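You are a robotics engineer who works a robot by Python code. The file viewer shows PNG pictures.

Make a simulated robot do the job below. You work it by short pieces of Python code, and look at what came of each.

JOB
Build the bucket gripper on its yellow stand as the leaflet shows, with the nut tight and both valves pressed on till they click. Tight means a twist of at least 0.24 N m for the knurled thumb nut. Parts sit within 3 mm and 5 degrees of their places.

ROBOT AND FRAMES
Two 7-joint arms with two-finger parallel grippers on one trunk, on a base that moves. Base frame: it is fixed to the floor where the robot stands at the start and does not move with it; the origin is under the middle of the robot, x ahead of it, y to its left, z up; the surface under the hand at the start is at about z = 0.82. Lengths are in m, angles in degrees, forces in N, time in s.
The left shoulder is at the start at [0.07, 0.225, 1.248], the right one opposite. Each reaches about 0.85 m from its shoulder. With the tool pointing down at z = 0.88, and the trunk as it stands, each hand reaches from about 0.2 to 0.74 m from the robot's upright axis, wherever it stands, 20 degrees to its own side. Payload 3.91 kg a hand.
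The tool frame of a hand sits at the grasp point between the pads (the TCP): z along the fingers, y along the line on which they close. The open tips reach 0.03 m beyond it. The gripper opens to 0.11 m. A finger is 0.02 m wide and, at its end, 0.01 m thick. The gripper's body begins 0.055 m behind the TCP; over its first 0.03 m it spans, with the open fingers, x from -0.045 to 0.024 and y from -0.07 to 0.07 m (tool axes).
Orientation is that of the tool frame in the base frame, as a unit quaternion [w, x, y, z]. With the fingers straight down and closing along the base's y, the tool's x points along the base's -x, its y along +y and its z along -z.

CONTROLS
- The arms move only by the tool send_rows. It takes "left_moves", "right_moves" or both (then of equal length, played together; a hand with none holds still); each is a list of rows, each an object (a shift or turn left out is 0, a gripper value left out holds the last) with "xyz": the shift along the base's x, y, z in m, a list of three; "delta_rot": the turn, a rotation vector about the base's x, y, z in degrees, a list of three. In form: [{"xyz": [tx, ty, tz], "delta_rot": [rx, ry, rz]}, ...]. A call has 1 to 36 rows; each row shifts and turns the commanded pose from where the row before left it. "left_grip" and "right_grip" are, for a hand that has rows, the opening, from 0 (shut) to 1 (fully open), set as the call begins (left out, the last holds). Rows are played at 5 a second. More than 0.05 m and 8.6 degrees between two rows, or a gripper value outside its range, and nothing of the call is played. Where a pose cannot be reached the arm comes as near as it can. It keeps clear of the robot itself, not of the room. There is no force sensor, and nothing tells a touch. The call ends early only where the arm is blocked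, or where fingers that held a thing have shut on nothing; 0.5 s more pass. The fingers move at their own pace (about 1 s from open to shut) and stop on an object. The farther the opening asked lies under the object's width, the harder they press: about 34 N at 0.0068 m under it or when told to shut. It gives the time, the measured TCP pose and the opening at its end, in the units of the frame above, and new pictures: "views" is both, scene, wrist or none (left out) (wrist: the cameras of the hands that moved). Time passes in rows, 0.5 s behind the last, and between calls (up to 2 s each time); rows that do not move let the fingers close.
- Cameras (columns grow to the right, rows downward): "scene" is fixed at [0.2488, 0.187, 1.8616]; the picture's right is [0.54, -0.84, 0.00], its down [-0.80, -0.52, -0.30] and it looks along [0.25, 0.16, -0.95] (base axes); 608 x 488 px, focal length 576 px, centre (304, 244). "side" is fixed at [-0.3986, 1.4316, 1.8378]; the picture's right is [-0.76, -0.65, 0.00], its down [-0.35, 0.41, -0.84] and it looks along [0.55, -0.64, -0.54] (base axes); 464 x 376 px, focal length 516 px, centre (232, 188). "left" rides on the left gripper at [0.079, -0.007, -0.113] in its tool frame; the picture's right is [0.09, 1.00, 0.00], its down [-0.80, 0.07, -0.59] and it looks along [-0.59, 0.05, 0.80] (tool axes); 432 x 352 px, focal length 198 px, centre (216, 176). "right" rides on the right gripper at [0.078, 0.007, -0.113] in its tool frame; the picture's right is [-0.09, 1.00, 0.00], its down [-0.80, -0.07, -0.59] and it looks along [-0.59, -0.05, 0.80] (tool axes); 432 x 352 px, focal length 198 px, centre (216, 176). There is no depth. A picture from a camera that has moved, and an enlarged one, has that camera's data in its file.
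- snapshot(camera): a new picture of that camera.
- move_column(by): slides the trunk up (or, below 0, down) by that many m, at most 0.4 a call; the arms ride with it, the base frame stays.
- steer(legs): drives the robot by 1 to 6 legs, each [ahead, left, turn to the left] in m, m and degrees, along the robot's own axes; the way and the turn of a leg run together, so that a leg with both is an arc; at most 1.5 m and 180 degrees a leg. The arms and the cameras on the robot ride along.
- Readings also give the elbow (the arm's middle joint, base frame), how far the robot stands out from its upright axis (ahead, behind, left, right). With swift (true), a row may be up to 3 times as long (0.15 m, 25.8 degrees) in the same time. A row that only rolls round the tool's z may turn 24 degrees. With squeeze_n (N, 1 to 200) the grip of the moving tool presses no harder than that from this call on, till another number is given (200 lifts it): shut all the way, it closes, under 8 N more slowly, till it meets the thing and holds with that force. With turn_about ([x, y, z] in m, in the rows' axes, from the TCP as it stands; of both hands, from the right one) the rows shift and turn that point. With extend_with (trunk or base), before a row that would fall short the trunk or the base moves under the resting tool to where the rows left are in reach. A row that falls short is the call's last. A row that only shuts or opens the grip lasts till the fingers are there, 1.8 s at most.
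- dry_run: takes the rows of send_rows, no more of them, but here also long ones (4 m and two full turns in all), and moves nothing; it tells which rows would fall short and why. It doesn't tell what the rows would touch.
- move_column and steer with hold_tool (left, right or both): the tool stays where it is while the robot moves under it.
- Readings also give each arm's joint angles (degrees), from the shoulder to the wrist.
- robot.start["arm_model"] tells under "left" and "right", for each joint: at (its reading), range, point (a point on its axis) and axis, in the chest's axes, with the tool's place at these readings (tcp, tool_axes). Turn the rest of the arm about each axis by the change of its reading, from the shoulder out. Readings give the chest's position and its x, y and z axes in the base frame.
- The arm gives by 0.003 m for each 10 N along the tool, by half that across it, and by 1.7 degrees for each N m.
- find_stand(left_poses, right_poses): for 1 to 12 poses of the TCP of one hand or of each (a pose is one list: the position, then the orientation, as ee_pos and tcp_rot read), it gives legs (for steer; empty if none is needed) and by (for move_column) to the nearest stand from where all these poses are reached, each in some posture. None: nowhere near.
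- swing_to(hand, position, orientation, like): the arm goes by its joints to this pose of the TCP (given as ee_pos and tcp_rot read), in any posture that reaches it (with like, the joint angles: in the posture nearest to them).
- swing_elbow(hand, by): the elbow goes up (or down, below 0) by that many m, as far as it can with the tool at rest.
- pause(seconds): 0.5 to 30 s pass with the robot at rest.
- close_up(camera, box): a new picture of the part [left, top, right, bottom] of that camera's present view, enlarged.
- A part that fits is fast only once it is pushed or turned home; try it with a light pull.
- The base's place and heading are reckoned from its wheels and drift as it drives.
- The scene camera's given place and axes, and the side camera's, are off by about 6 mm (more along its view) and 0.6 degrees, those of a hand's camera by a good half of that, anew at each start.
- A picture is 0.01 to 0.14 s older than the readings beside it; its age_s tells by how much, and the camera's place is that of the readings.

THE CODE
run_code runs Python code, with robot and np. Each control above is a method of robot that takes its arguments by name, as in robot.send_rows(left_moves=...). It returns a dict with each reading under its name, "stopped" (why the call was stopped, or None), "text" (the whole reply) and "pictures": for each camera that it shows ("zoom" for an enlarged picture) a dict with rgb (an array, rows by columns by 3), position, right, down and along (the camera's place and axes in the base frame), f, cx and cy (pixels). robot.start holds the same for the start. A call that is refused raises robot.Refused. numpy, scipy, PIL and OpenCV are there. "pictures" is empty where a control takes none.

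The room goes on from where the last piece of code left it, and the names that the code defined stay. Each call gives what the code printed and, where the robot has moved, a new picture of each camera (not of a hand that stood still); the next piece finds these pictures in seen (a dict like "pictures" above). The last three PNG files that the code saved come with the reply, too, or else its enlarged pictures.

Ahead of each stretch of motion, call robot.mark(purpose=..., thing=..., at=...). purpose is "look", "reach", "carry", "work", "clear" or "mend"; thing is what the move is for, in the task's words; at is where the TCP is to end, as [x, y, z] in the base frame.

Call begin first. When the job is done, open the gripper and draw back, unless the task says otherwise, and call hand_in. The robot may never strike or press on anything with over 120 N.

Request:
begin()

```text
The code runs in /workdir/runs/start0.
t: 0.0
left_ee_pos: [0.3701, 0.5017, 1.1486]
left_tcp_rot: [0.0, 0.0, 1.0, -0.001]
left_opening: 0.11
left_joint angles: [4.0, 134.6, -12.8, 103.6, -70.3, 41.2, 104.2]
left_elbow: [0.0747, 0.4406, 1.4552]
right_ee_pos: [0.3047, 0.0416, 1.2305]
right_tcp_rot: [0.0, 0.0, 1.0, -0.001]
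right_opening: 0.1099
right_joint angles: [160.4, 9.9, -108.1, 112.2, -50.5, 61.2, -156.1]
right_elbow: [0.1784, -0.258, 1.5299]
trunk travel left (down, up): [-0.743, 0.197]
robot x, y, heading: [0.0011, -0.0003, -0.1]
stands out: [0.415, 0.265, 0.572, 0.323]
chest position: [0.0036, 0.0036, 1.2471]
chest axes: [[1.0, 0.0, -0.0026], [0.0, 1.0, -0.002], [0.0026, 0.002, 1.0]]
at 0 s; pictures: scene, right, left, side
```

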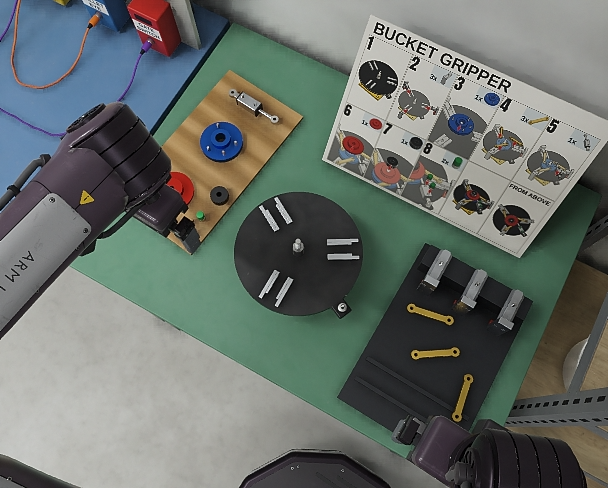

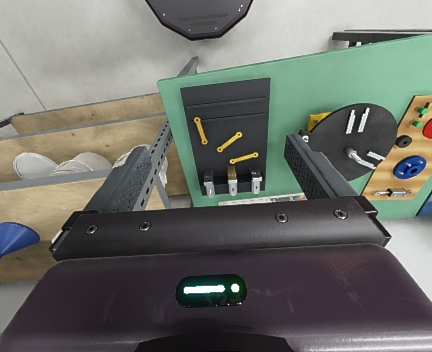

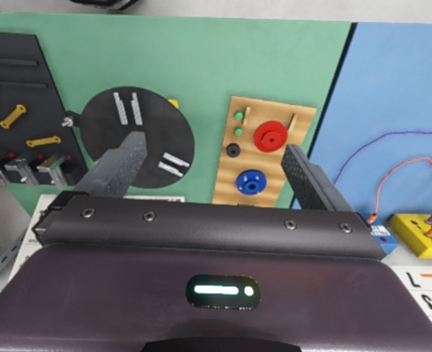

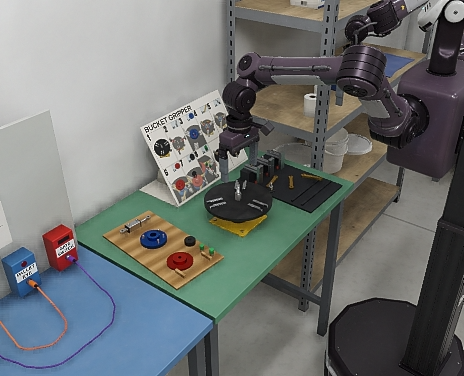

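```python
from PIL import Image
import cv2
def save(p,name):
    Image.fromarray(p['rgb']).save(name)
def cu(cam,box,name):
    r=robot.close_up(camera=cam,box=box)
    p=r['pictures']['zoom']
    save(p,name)
    return p
p=cu('scene',[315,5,608,265],'a.png')
print(p['rgb'].shape, {k:v for k,v in p.items() if k!='rgb'})
p=cu('scene',[345,25,455,130],'b.png')
p=cu('scene',[425,65,535,170],'c.png')
print(robot.start.keys())
print(robot.start['arm_model'])
```

```text
(488, 608, 3) {'position': array([0.2488, 0.187 , 1.8616]), 'right': array([ 0.5419, -0.8404,  0.    ]), 'down': array([-0.8011, -0.5166, -0.3022]), 'along': array([ 0.254 ,  0.1638, -0.9532]), 'f': 1080.3, 'cx': 37.4, 'cy': 448.6, 'age_s': 0.067}
dict_keys(['stopped', 'text', 't', 'left_ee_pos', 'left_tcp_rot', 'left_opening', 'left_joint angles', 'left_elbow', 'right_ee_pos', 'right_tcp_rot', 'right_opening', 'right_joint angles', 'right_elbow', 'trunk travel left (down, up)', 'robot x, y, heading', 'stands out', 'chest position', 'chest axes', 'pictures', 'arm_model'])
{'left': {'at': [4.0, 134.58, -12.81, 103.63, -70.34, 41.2, 104.24], 'range': [[-66.0, 170.0], [-23.0, 147.0], [-147.0, 147.0], [2.0, 144.0], [-84.0, 84.0], [-115.0, 115.0], [-172.0, 172.0]], 'point': [[0.0668, 0.1525, 0.0007], [0.0668, 0.2225, 0.0008], [0.0622, 0.2865, 0.0639], [0.0712, 0.4389, 0.2095], [0.3508, 0.4488, 0.1516], [0.3632, 0.4968, 0.0954], [0.3634, 0.497, 0.0404]], 'axis': [[0.0, -1.0, -0.002], [0.9974, -0.0001, 0.0723], [0.0508, -0.7109, -0.7015], [-0.1709, 0.6858, -0.7074], [-0.1826, -0.7276, -0.6613], [-0.9693, 0.246, -0.0031], [-0.0038, -0.0027, 1.0]], 'slides': [False, False, False, False, False, False, False], 'tcp': [0.3639, 0.4973, -0.0946], 'tool_axes': [[-1.0, 0.0, -0.0038], [0.0, 1.0, 0.0027], [0.0038, 0.0027, -1.0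]]}, 'right': {'at': [160.39, 9.89, -108.15, 112.23, -50.46, 61.23, -156.05], 'range': [[-66.0, 170.0], [-23.0, 147.0], [-147.0, 147.0], [2.0, 144.0], [-84.0, 84.0], [-115.0, 115.0], [-172.0, 172.0]], 'point': [[0.0668, -0.1575, 0.0], [0.0668, -0.2275, -0.0001], [0.0963, -0.2432, 0.0835], [0.1722, -0.2609, 0.2795], [0.2373, 0.0086, 0.2107], [0.2976, 0.0354, 0.1749], [0.2978, 0.0356, 0.1199]], 'axis': [[0.0, -1.0, -0.002], [0.9429, 0.0007, -0.3332], [0.3282, -0.1736, 0.9285], [-0.8782, 0.3061, 0.3676], [0.4355, 0.1935, 0.8792], [-0.4064, 0.9137, 0.0003], [0.0049, 0.0025, -1.0]], 'slides': [False, False, False, False, False, False, False], 'tcp': [0.2985, 0.0359, -0.0151], 'tool_axes': [[-1.0, -0.0006, -0.0049], [-0.0006, 1.0, 0.0025], [0.0049, 0.0025, -1.0]]}}
at 0 s; pictures: a.png, b.png, c.png
```

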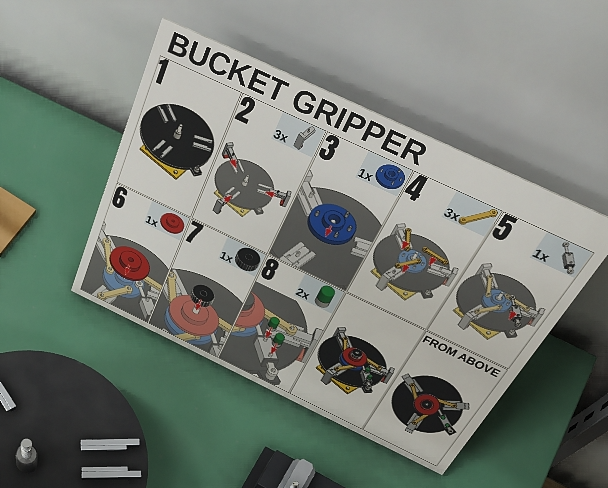

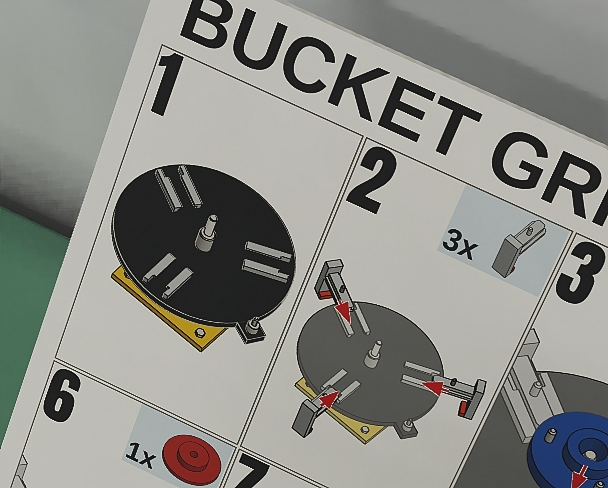

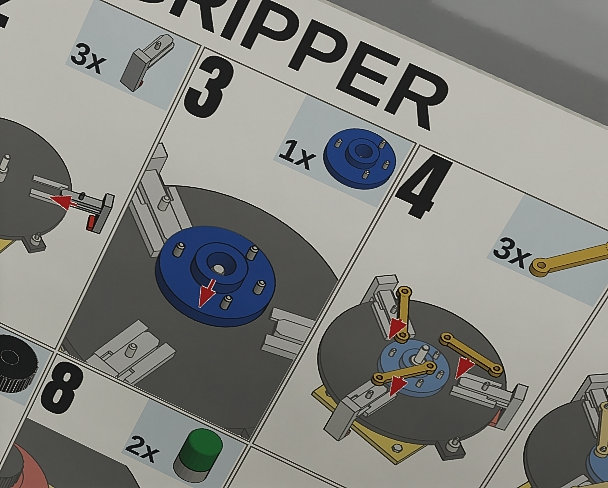

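```python
def mosaic(cam,box,S=6):
    # sharp enlarged picture of any box, as a camera dict
    base=robot.snapshot(camera=cam)['pictures'][cam]
    H,W=base['rgb'].shape[:2]
    tw,th=W/S,H/S
    l,t,r,b=box
    out=np.zeros((int((b-t)*S),int((r-l)*S),3),np.uint8)
    nx=int(np.ceil((r-l)/(tw-3))); ny=int(np.ceil((b-t)/(th-3)))
    F=base['f']*S; CX=(base['cx']-l)*S; CY=(base['cy']-t)*S
    for i in range(nx):
        for j in range(ny):
            x0=min(max(0,l-1+i*(tw-3)),W-tw); y0=min(max(0,t-1+j*(th-3)),H-th)
            p=robot.close_up(camera=cam,box=[x0,y0,x0+tw,y0+th])['pictures']['zoom']
            s=F/p['f']
            M=np.array([[s,0,CX-s*p['cx']+0.5*s-0.5],[0,s,CY-s*p['cy']+0.5*s-0.5]])
            w=cv2.warpAffine(p['rgb'],M,(out.shape[1],out.shape[0]))
            m=cv2.warpAffine(np.ones(p['rgb'].shape[:2],np.uint8)*255,M,(out.shape[1],out.shape[0]))
            out[m==255]=w[m==255]
    d=dict(base); d.update(rgb=out,f=F,cx=CX,cy=CY)
    return d
SC=mosaic('scene',[0,0,608,488])
print(SC['rgb'].shape)
src=np.float32([[370,15],[607,122],[521,258],[322,158]])*6
dst=np.float32([[0,0],[2000,0],[2000,1300],[0,1300]])
Hm=cv2.getPerspectiveTransform(src,dst)
leaf=cv2.warpPerspective(SC['rgb'],Hm,(2100,1300),flags=cv2.INTER_CUBIC)
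Image.fromarray(leaf).save('a.png')
```

```text
(2928, 3648, 3)
at 0 s; pictures: none, as the robot has not moved
```

View /workdir/runs/start0/a.png

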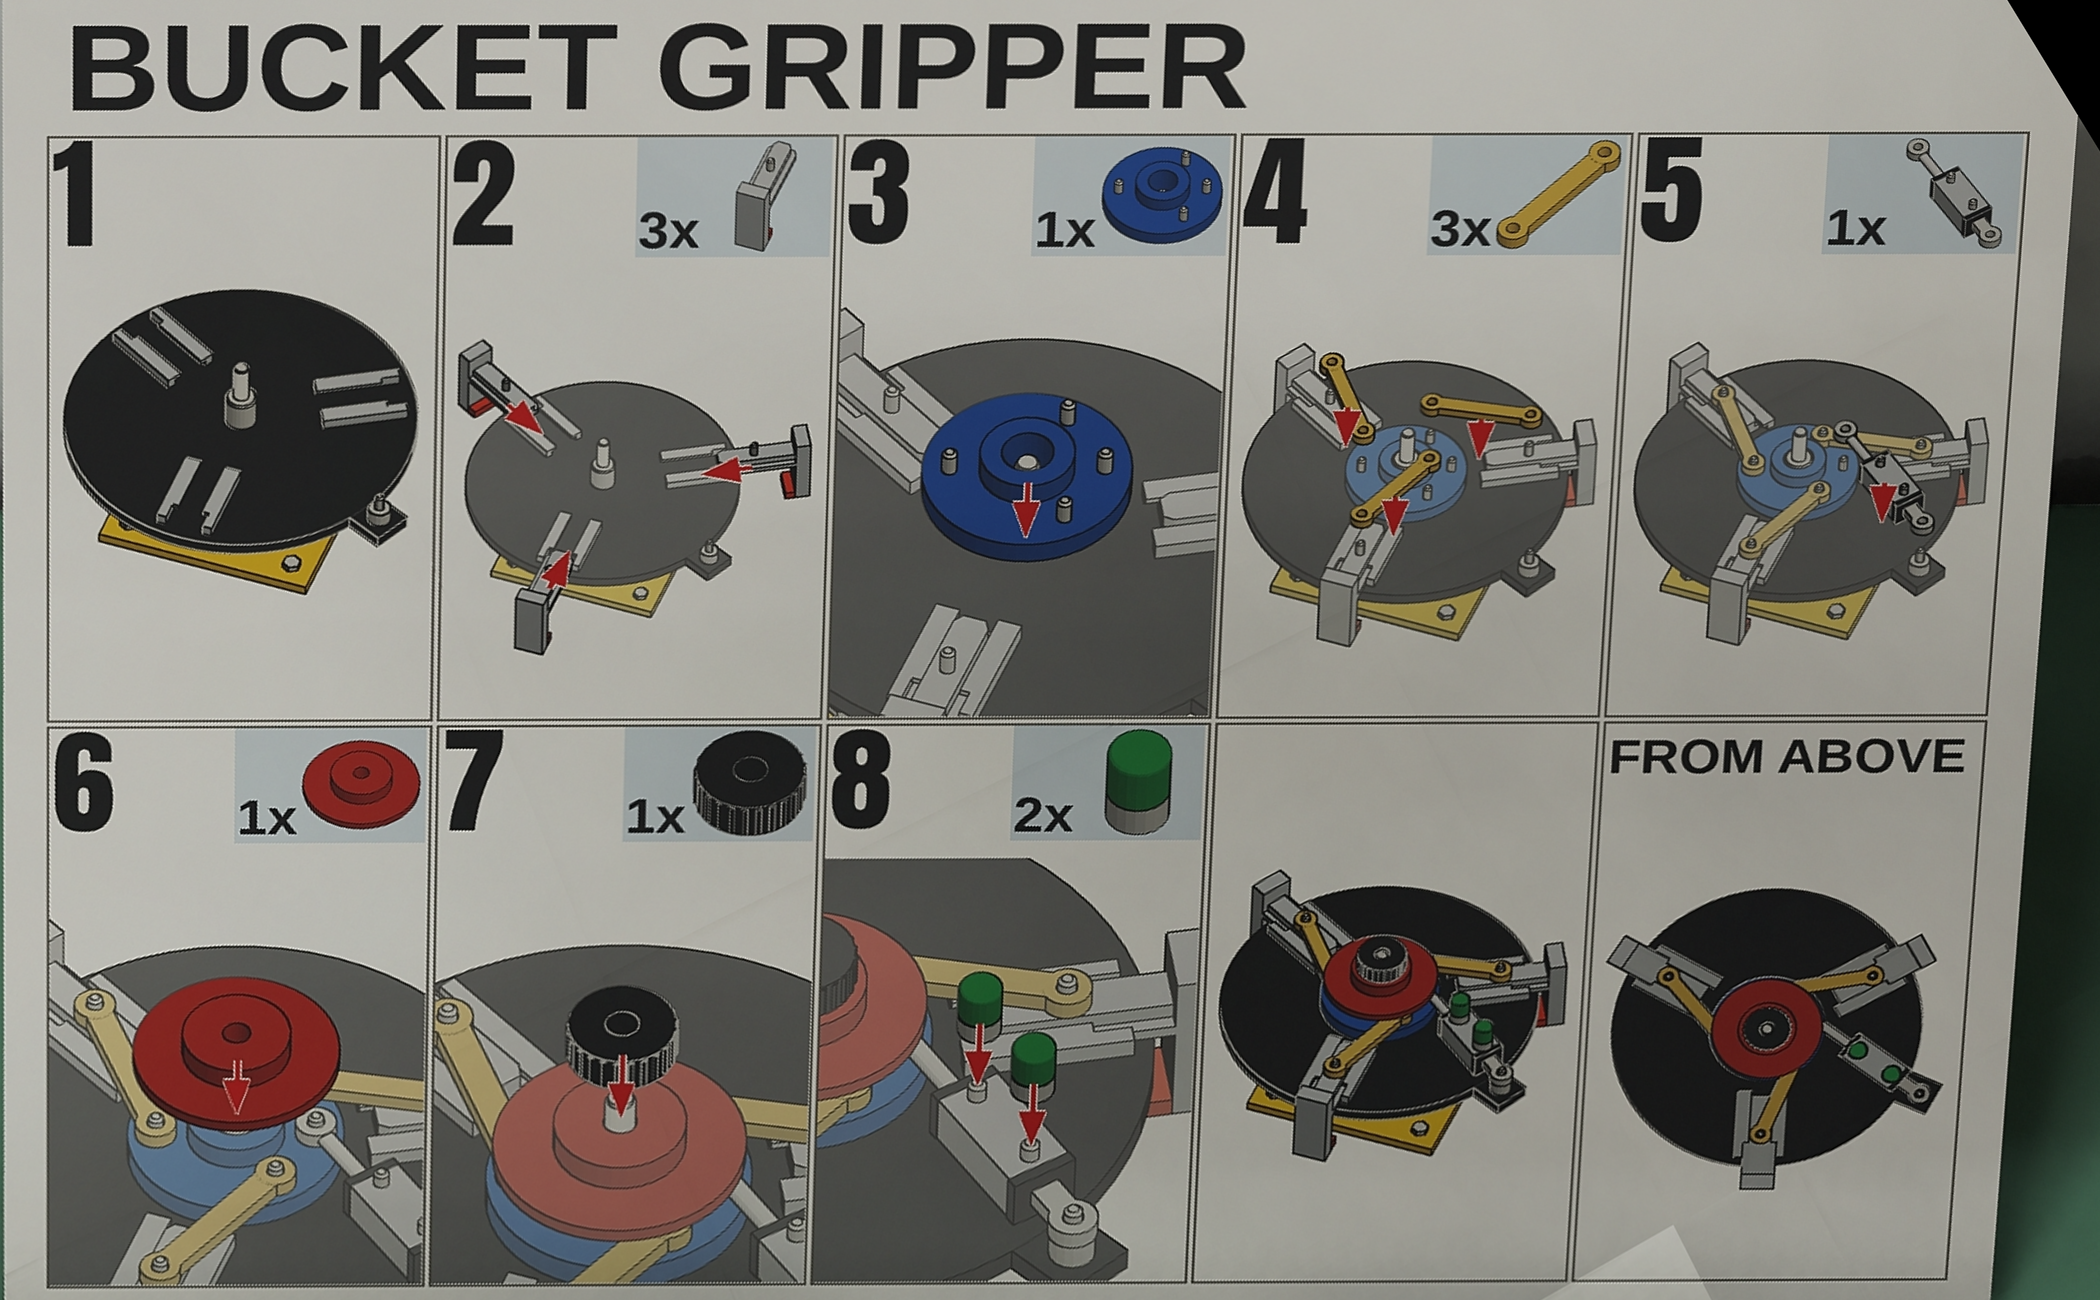

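```python
def crop(d,box,name=None,S=6,up=1):
    l,t,r,b=[int(round(v*S)) for v in box]
    im=d['rgb'][t:b,l:r]
    if up!=1: im=cv2.resize(im,None,fx=up,fy=up,interpolation=cv2.INTER_CUBIC)
    e=dict(d); e.update(rgb=im,f=d['f']*up,cx=(d['cx']-l)*up,cy=(d['cy']-t)*up)
    if name: save(e,name)
    return e
SD=mosaic('side',[90,130,360,300])
P1=crop(SC,[225,180,375,330],'p1.png',up=1.5)
P2=crop(SC,[330,235,540,440],'p2.png')
P3=crop(SC,[150,60,310,260],'p3.png')
save(SD,'sd.png')
Image.fromarray(cv2.resize(leaf[130:720,40:1240],None,fx=1.7,fy=1.7,interpolation=cv2.INTER_CUBIC)).save('l1.png')
Image.fromarray(cv2.resize(leaf[130:720,1220:2040],None,fx=2.3,fy=2.3,interpolation=cv2.INTER_CUBIC)).save('l2.png')
Image.fromarray(cv2.resize(leaf[820:1220,1200:2000],None,fx=2.5,fy=2.5,interpolation=cv2.INTER_CUBIC)).save('l3.png')
```

```text
at 0 s; pictures: sd.png, l2.png, l3.png
```

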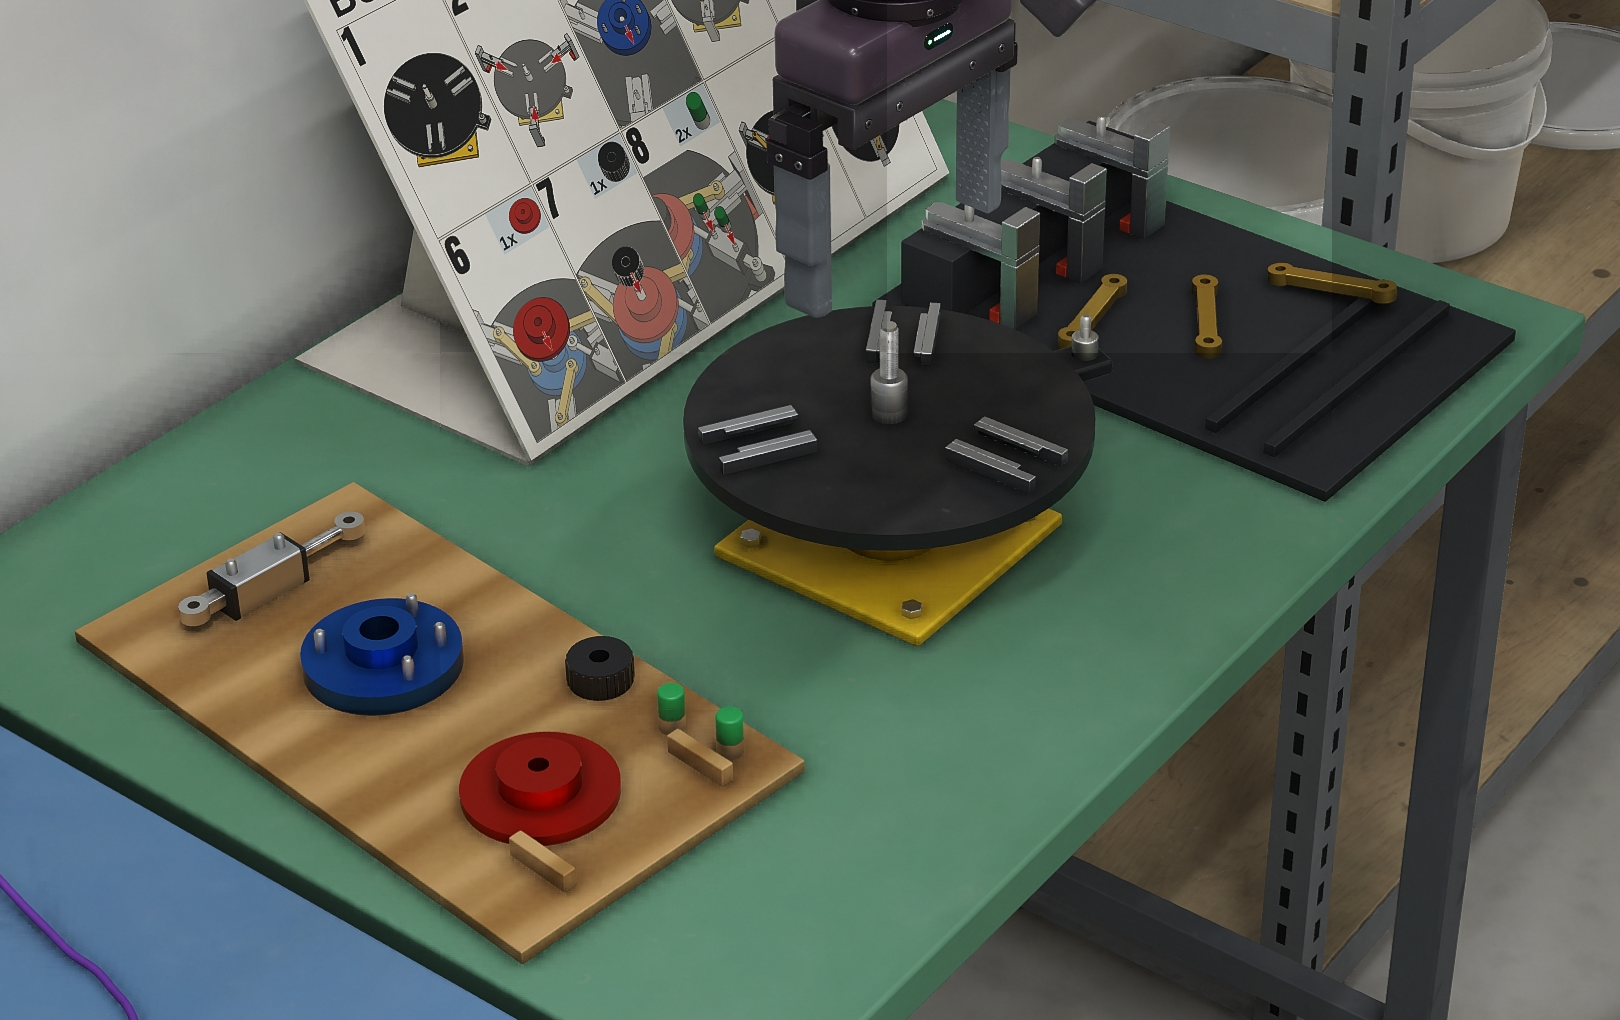

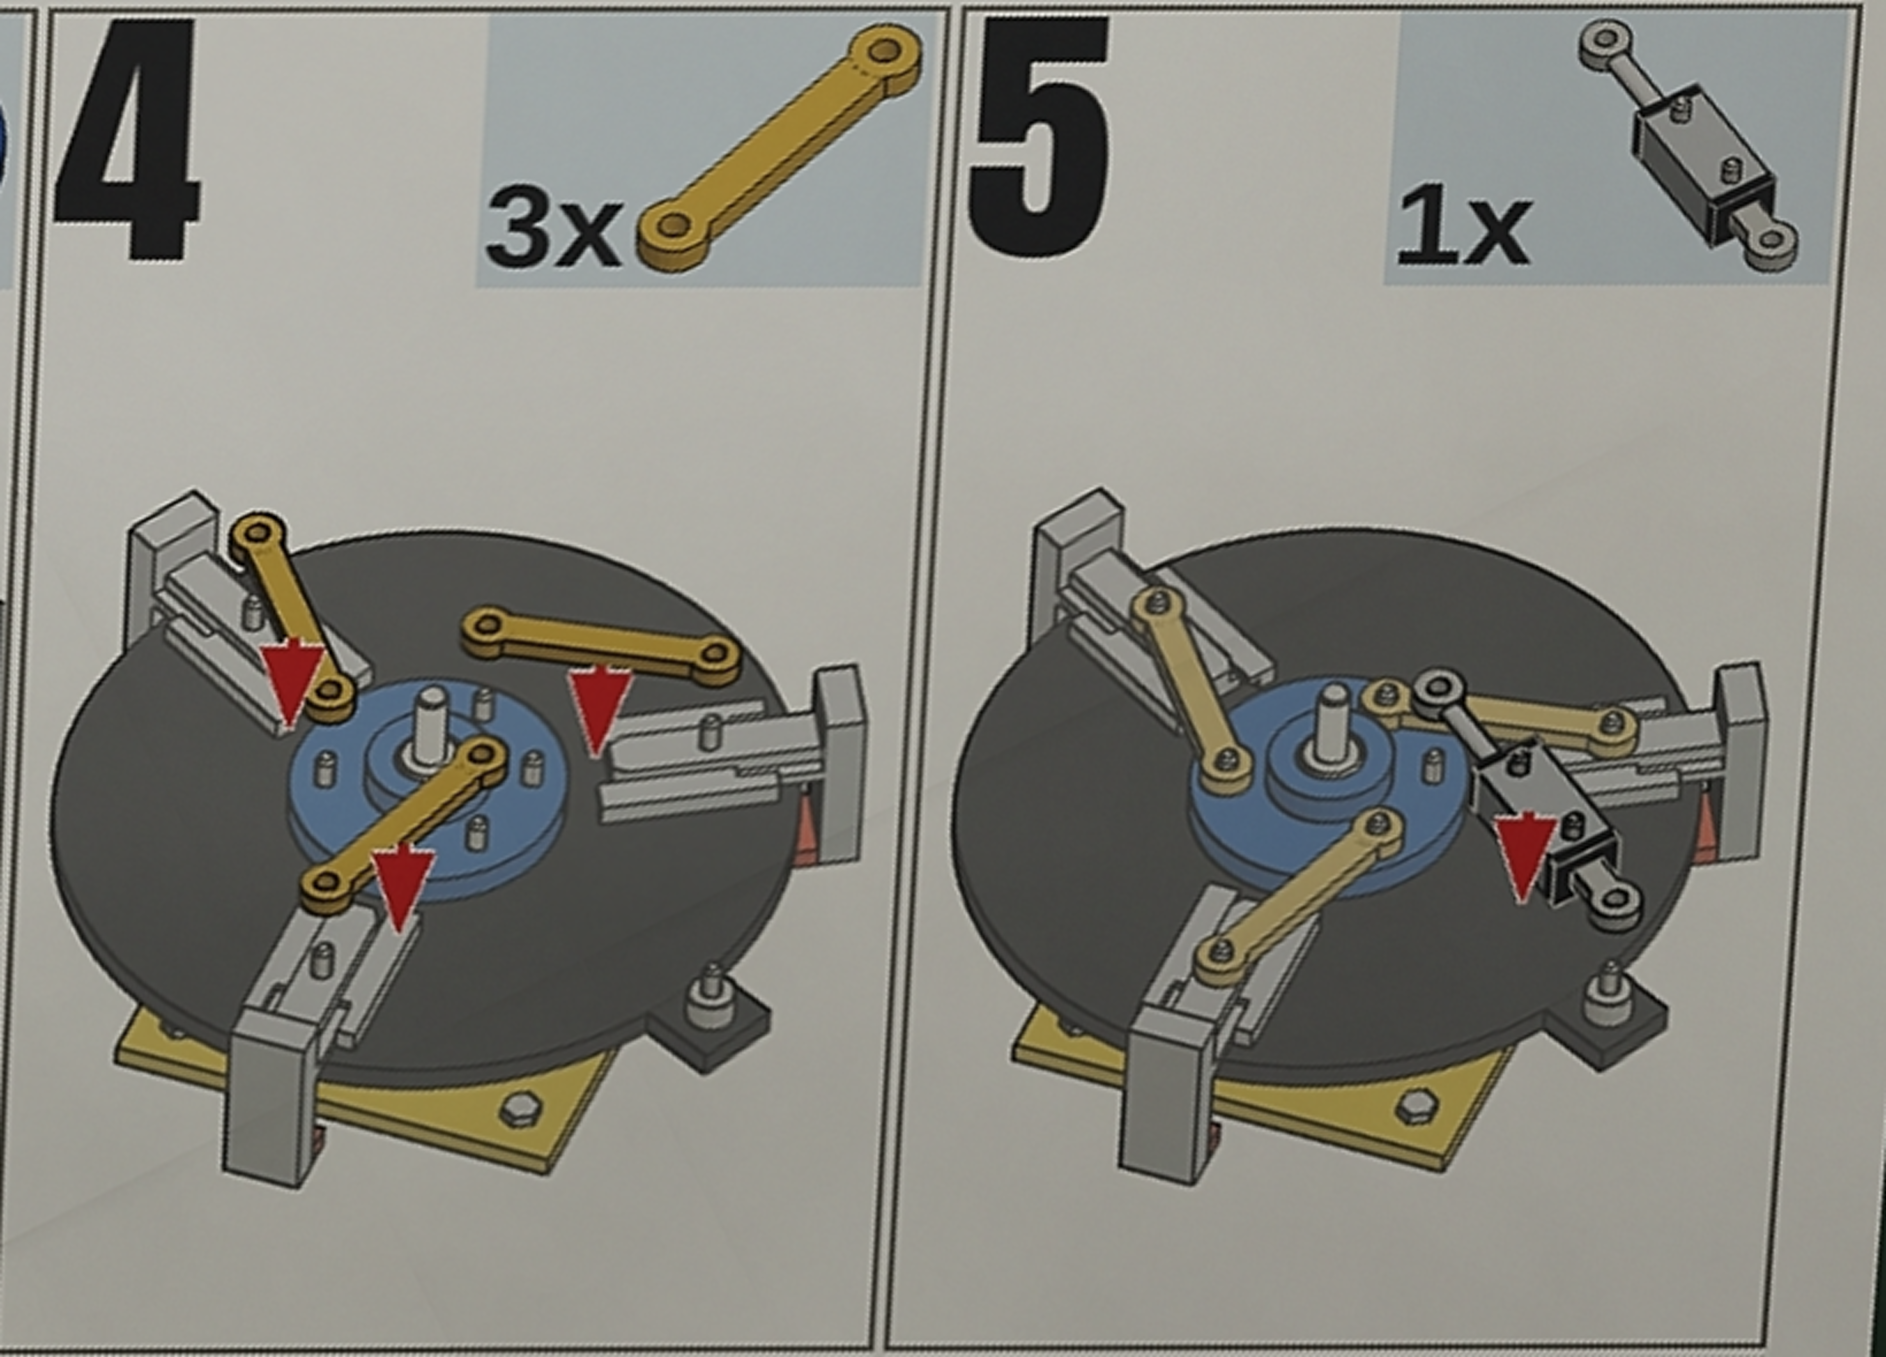

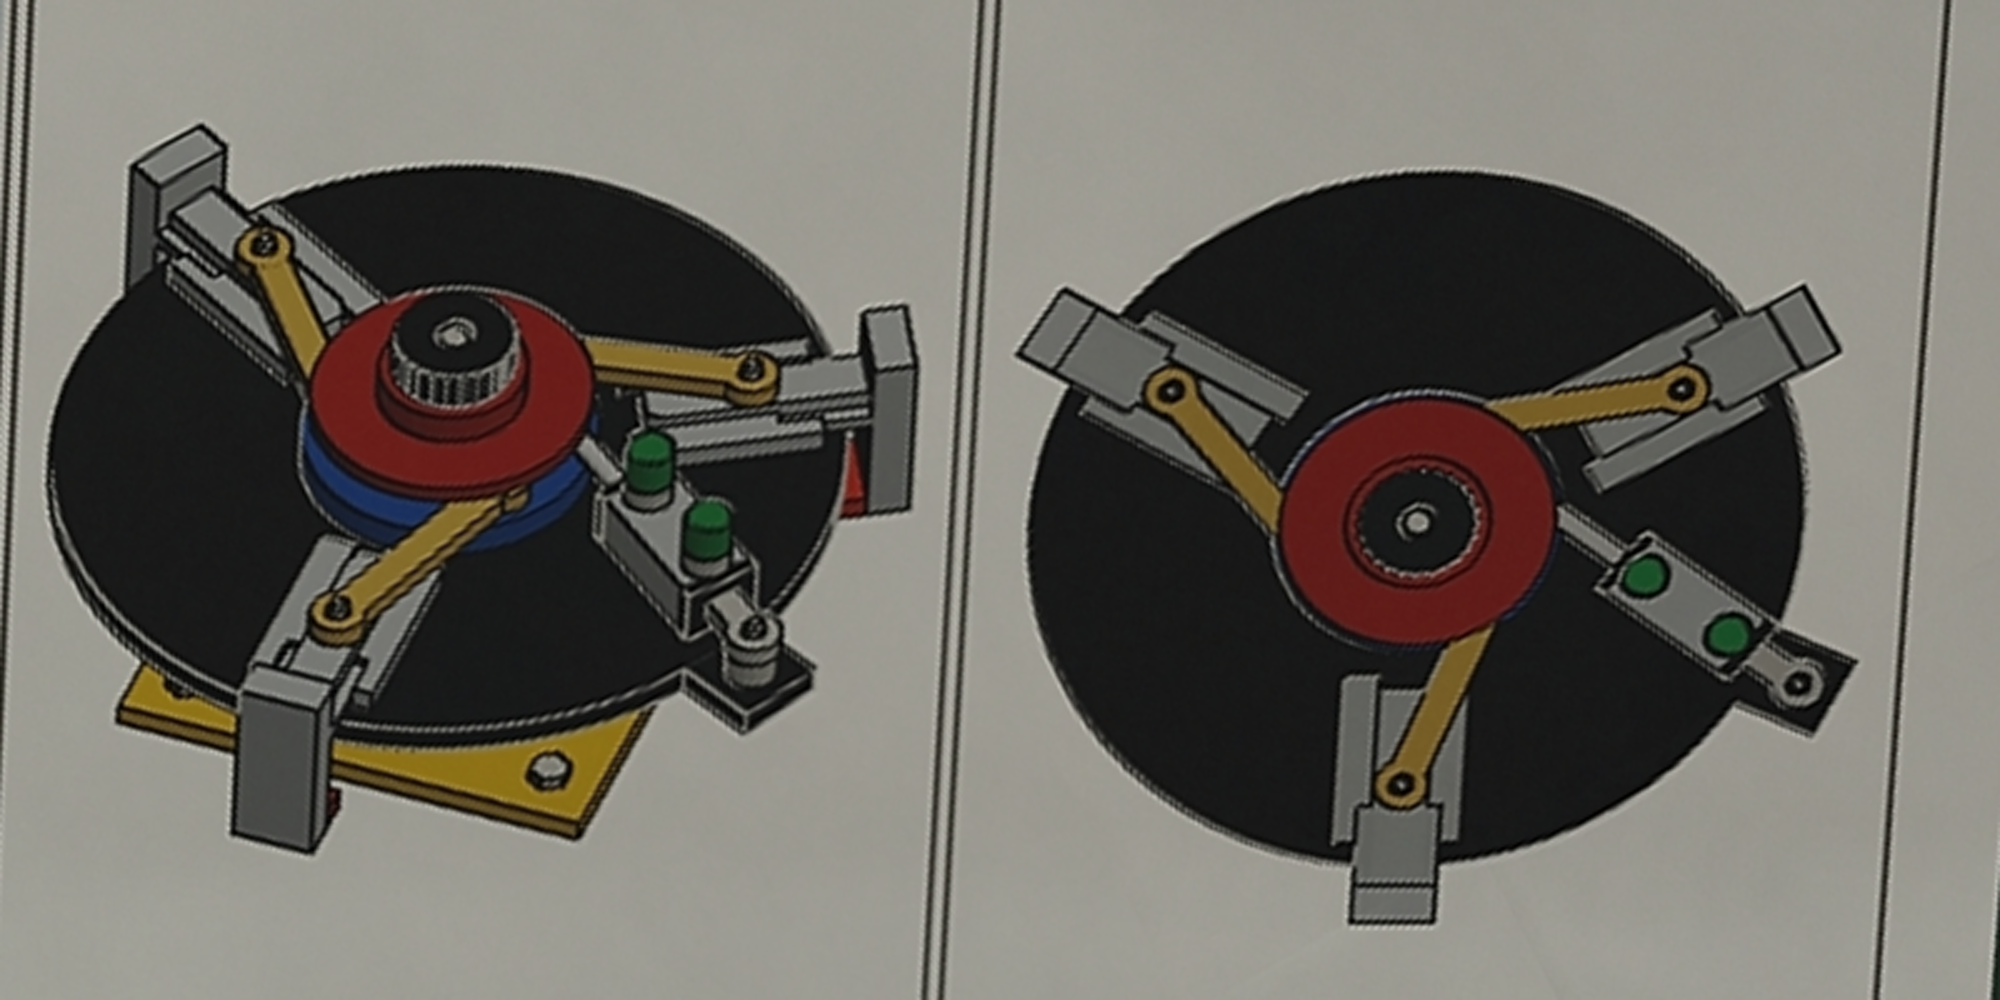

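View /workdir/runs/start0/p1.png

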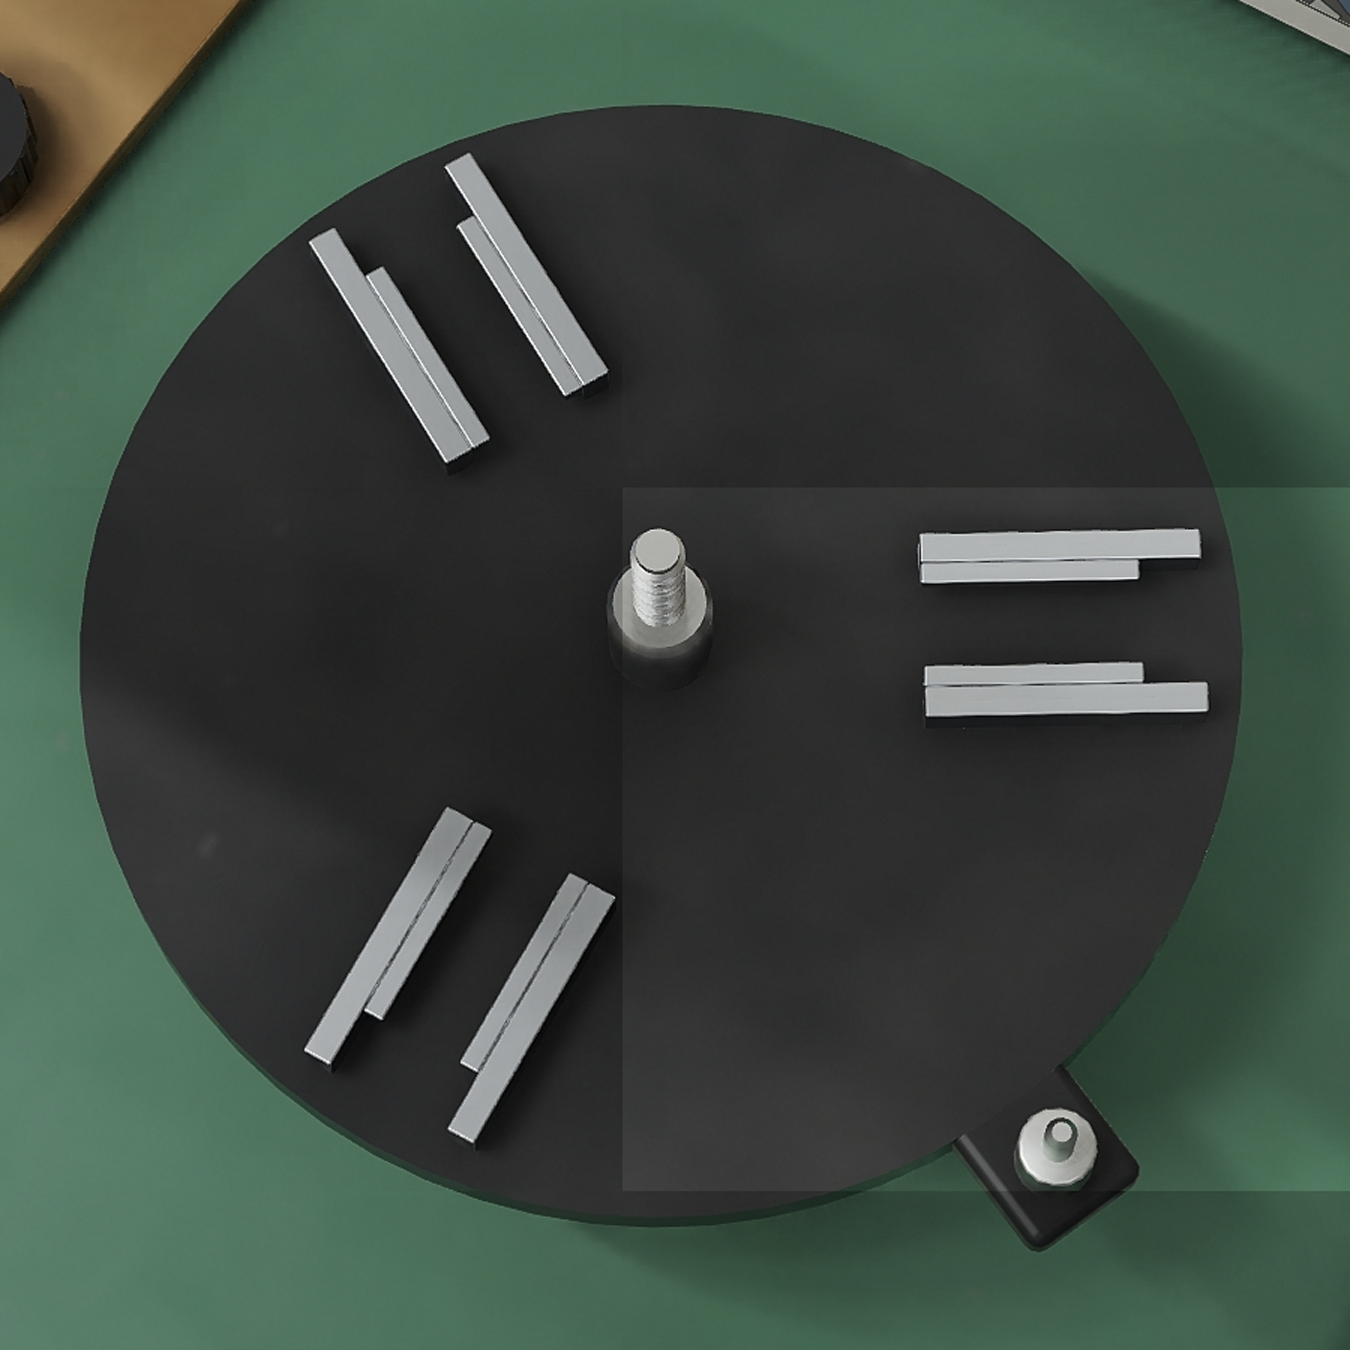

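View /workdir/runs/start0/p2.png

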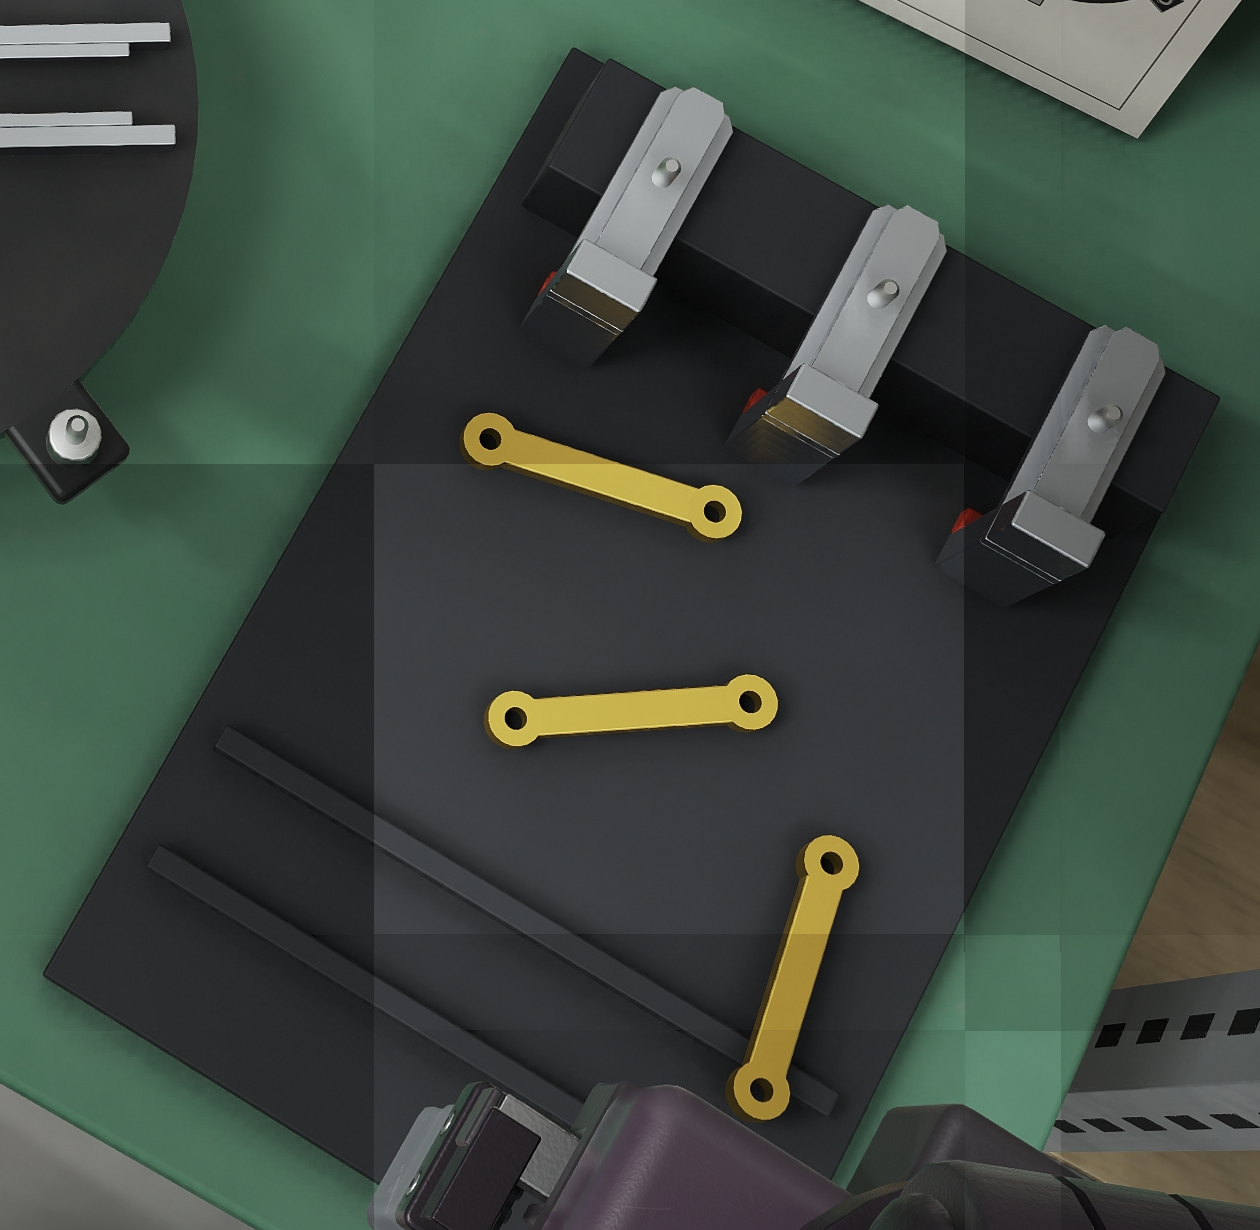

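View /workdir/runs/start0/p3.png

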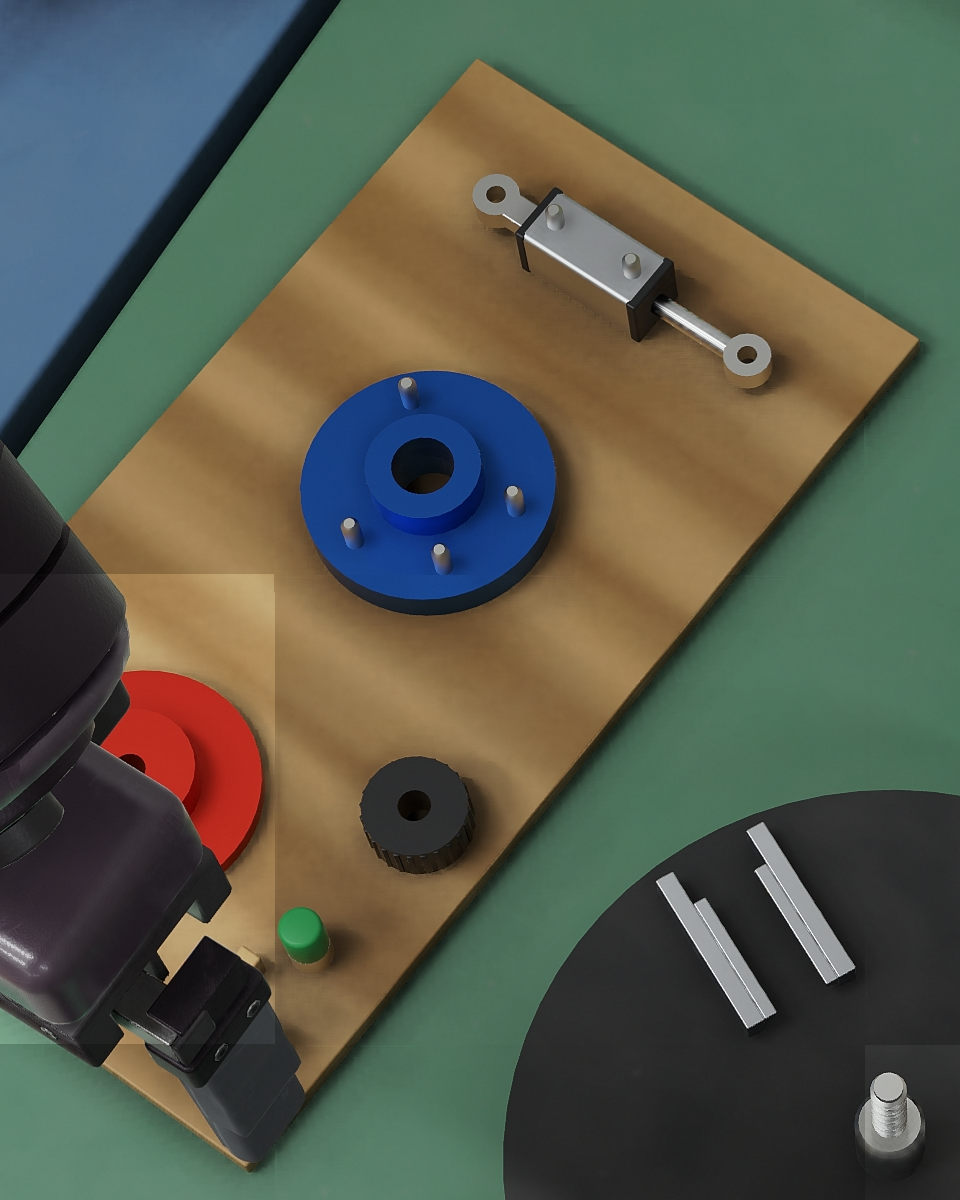

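View /workdir/runs/start0/sd.png

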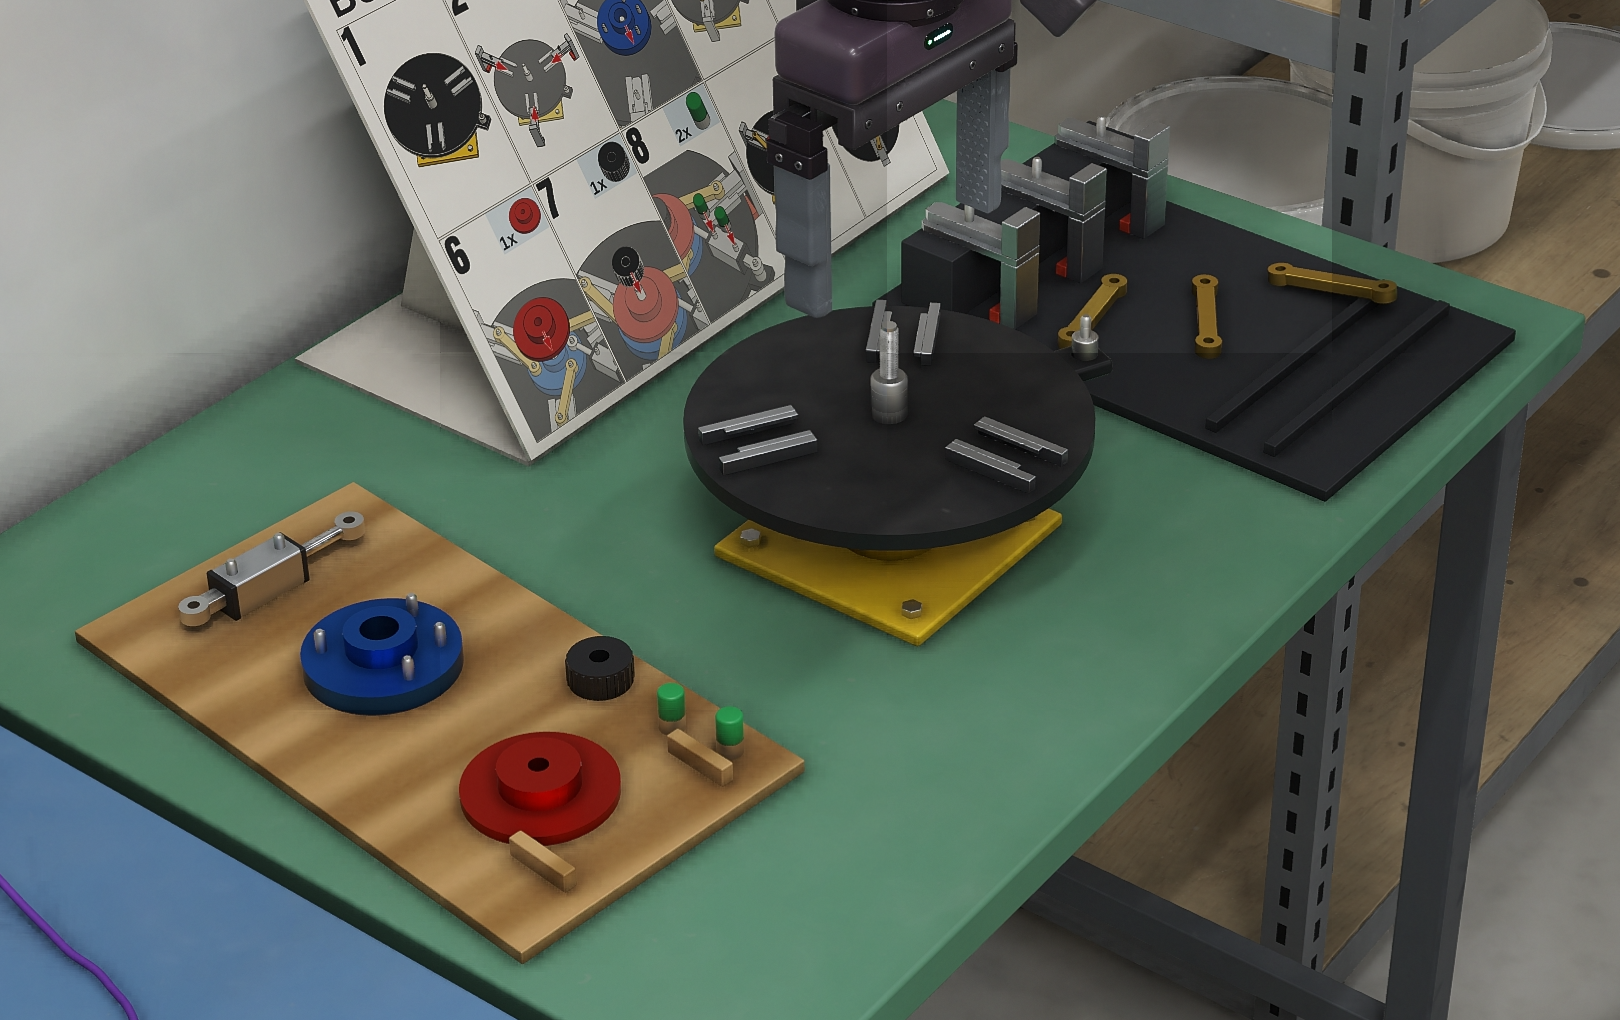

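```python
L0=mosaic('left',[0,60,330,210])
R0=mosaic('right',[170,70,432,210])
save(L0,'l0.png'); save(R0,'r0.png')
for d in (SC,SD,L0,R0): print({k:v for k,v in d.items() if k!='rgb'})
import time
```

```text
{'position': array([0.2488, 0.187 , 1.8616]), 'right': array([ 0.5419, -0.8404,  0.    ]), 'down': array([-0.8011, -0.5166, -0.3022]), 'along': array([ 0.254 ,  0.1638, -0.9532]), 'f': 3453.6000000000004, 'cx': 1824.0, 'cy': 1464.0, 'age_s': 0.067}
{'position': array([-0.3986,  1.4316,  1.8378]), 'right': array([-0.7607, -0.6491,  0.    ]), 'down': array([-0.3493,  0.4094, -0.8429]), 'along': array([ 0.5471, -0.6412, -0.5381]), 'f': 3099.0, 'cx': 852.0, 'cy': 348.0, 'age_s': 0.061}
{'position': array([0.2927, 0.4968, 1.2641]), 'right': array([-8.760e-02,  9.961e-01, -9.000e-04]), 'down': array([0.8011, 0.0709, 0.5943]), 'along': array([ 0.5921,  0.0512, -0.8043]), 'f': 1185.0, 'cx': 1296.0, 'cy': 696.0, 'age_s': 0.023}
{'position': array([0.2256, 0.0467, 1.3436]), 'right': array([ 0.0879,  0.9962, -0.0017]), 'down': array([ 0.8021, -0.0697,  0.5931]), 'along': array([ 0.5907, -0.0534, -0.8052]), 'f': 1185.0, 'cx': 276.0, 'cy': 636.0, 'age_s': 0.047}
at 0 s; pictures: l0.png, r0.png
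```

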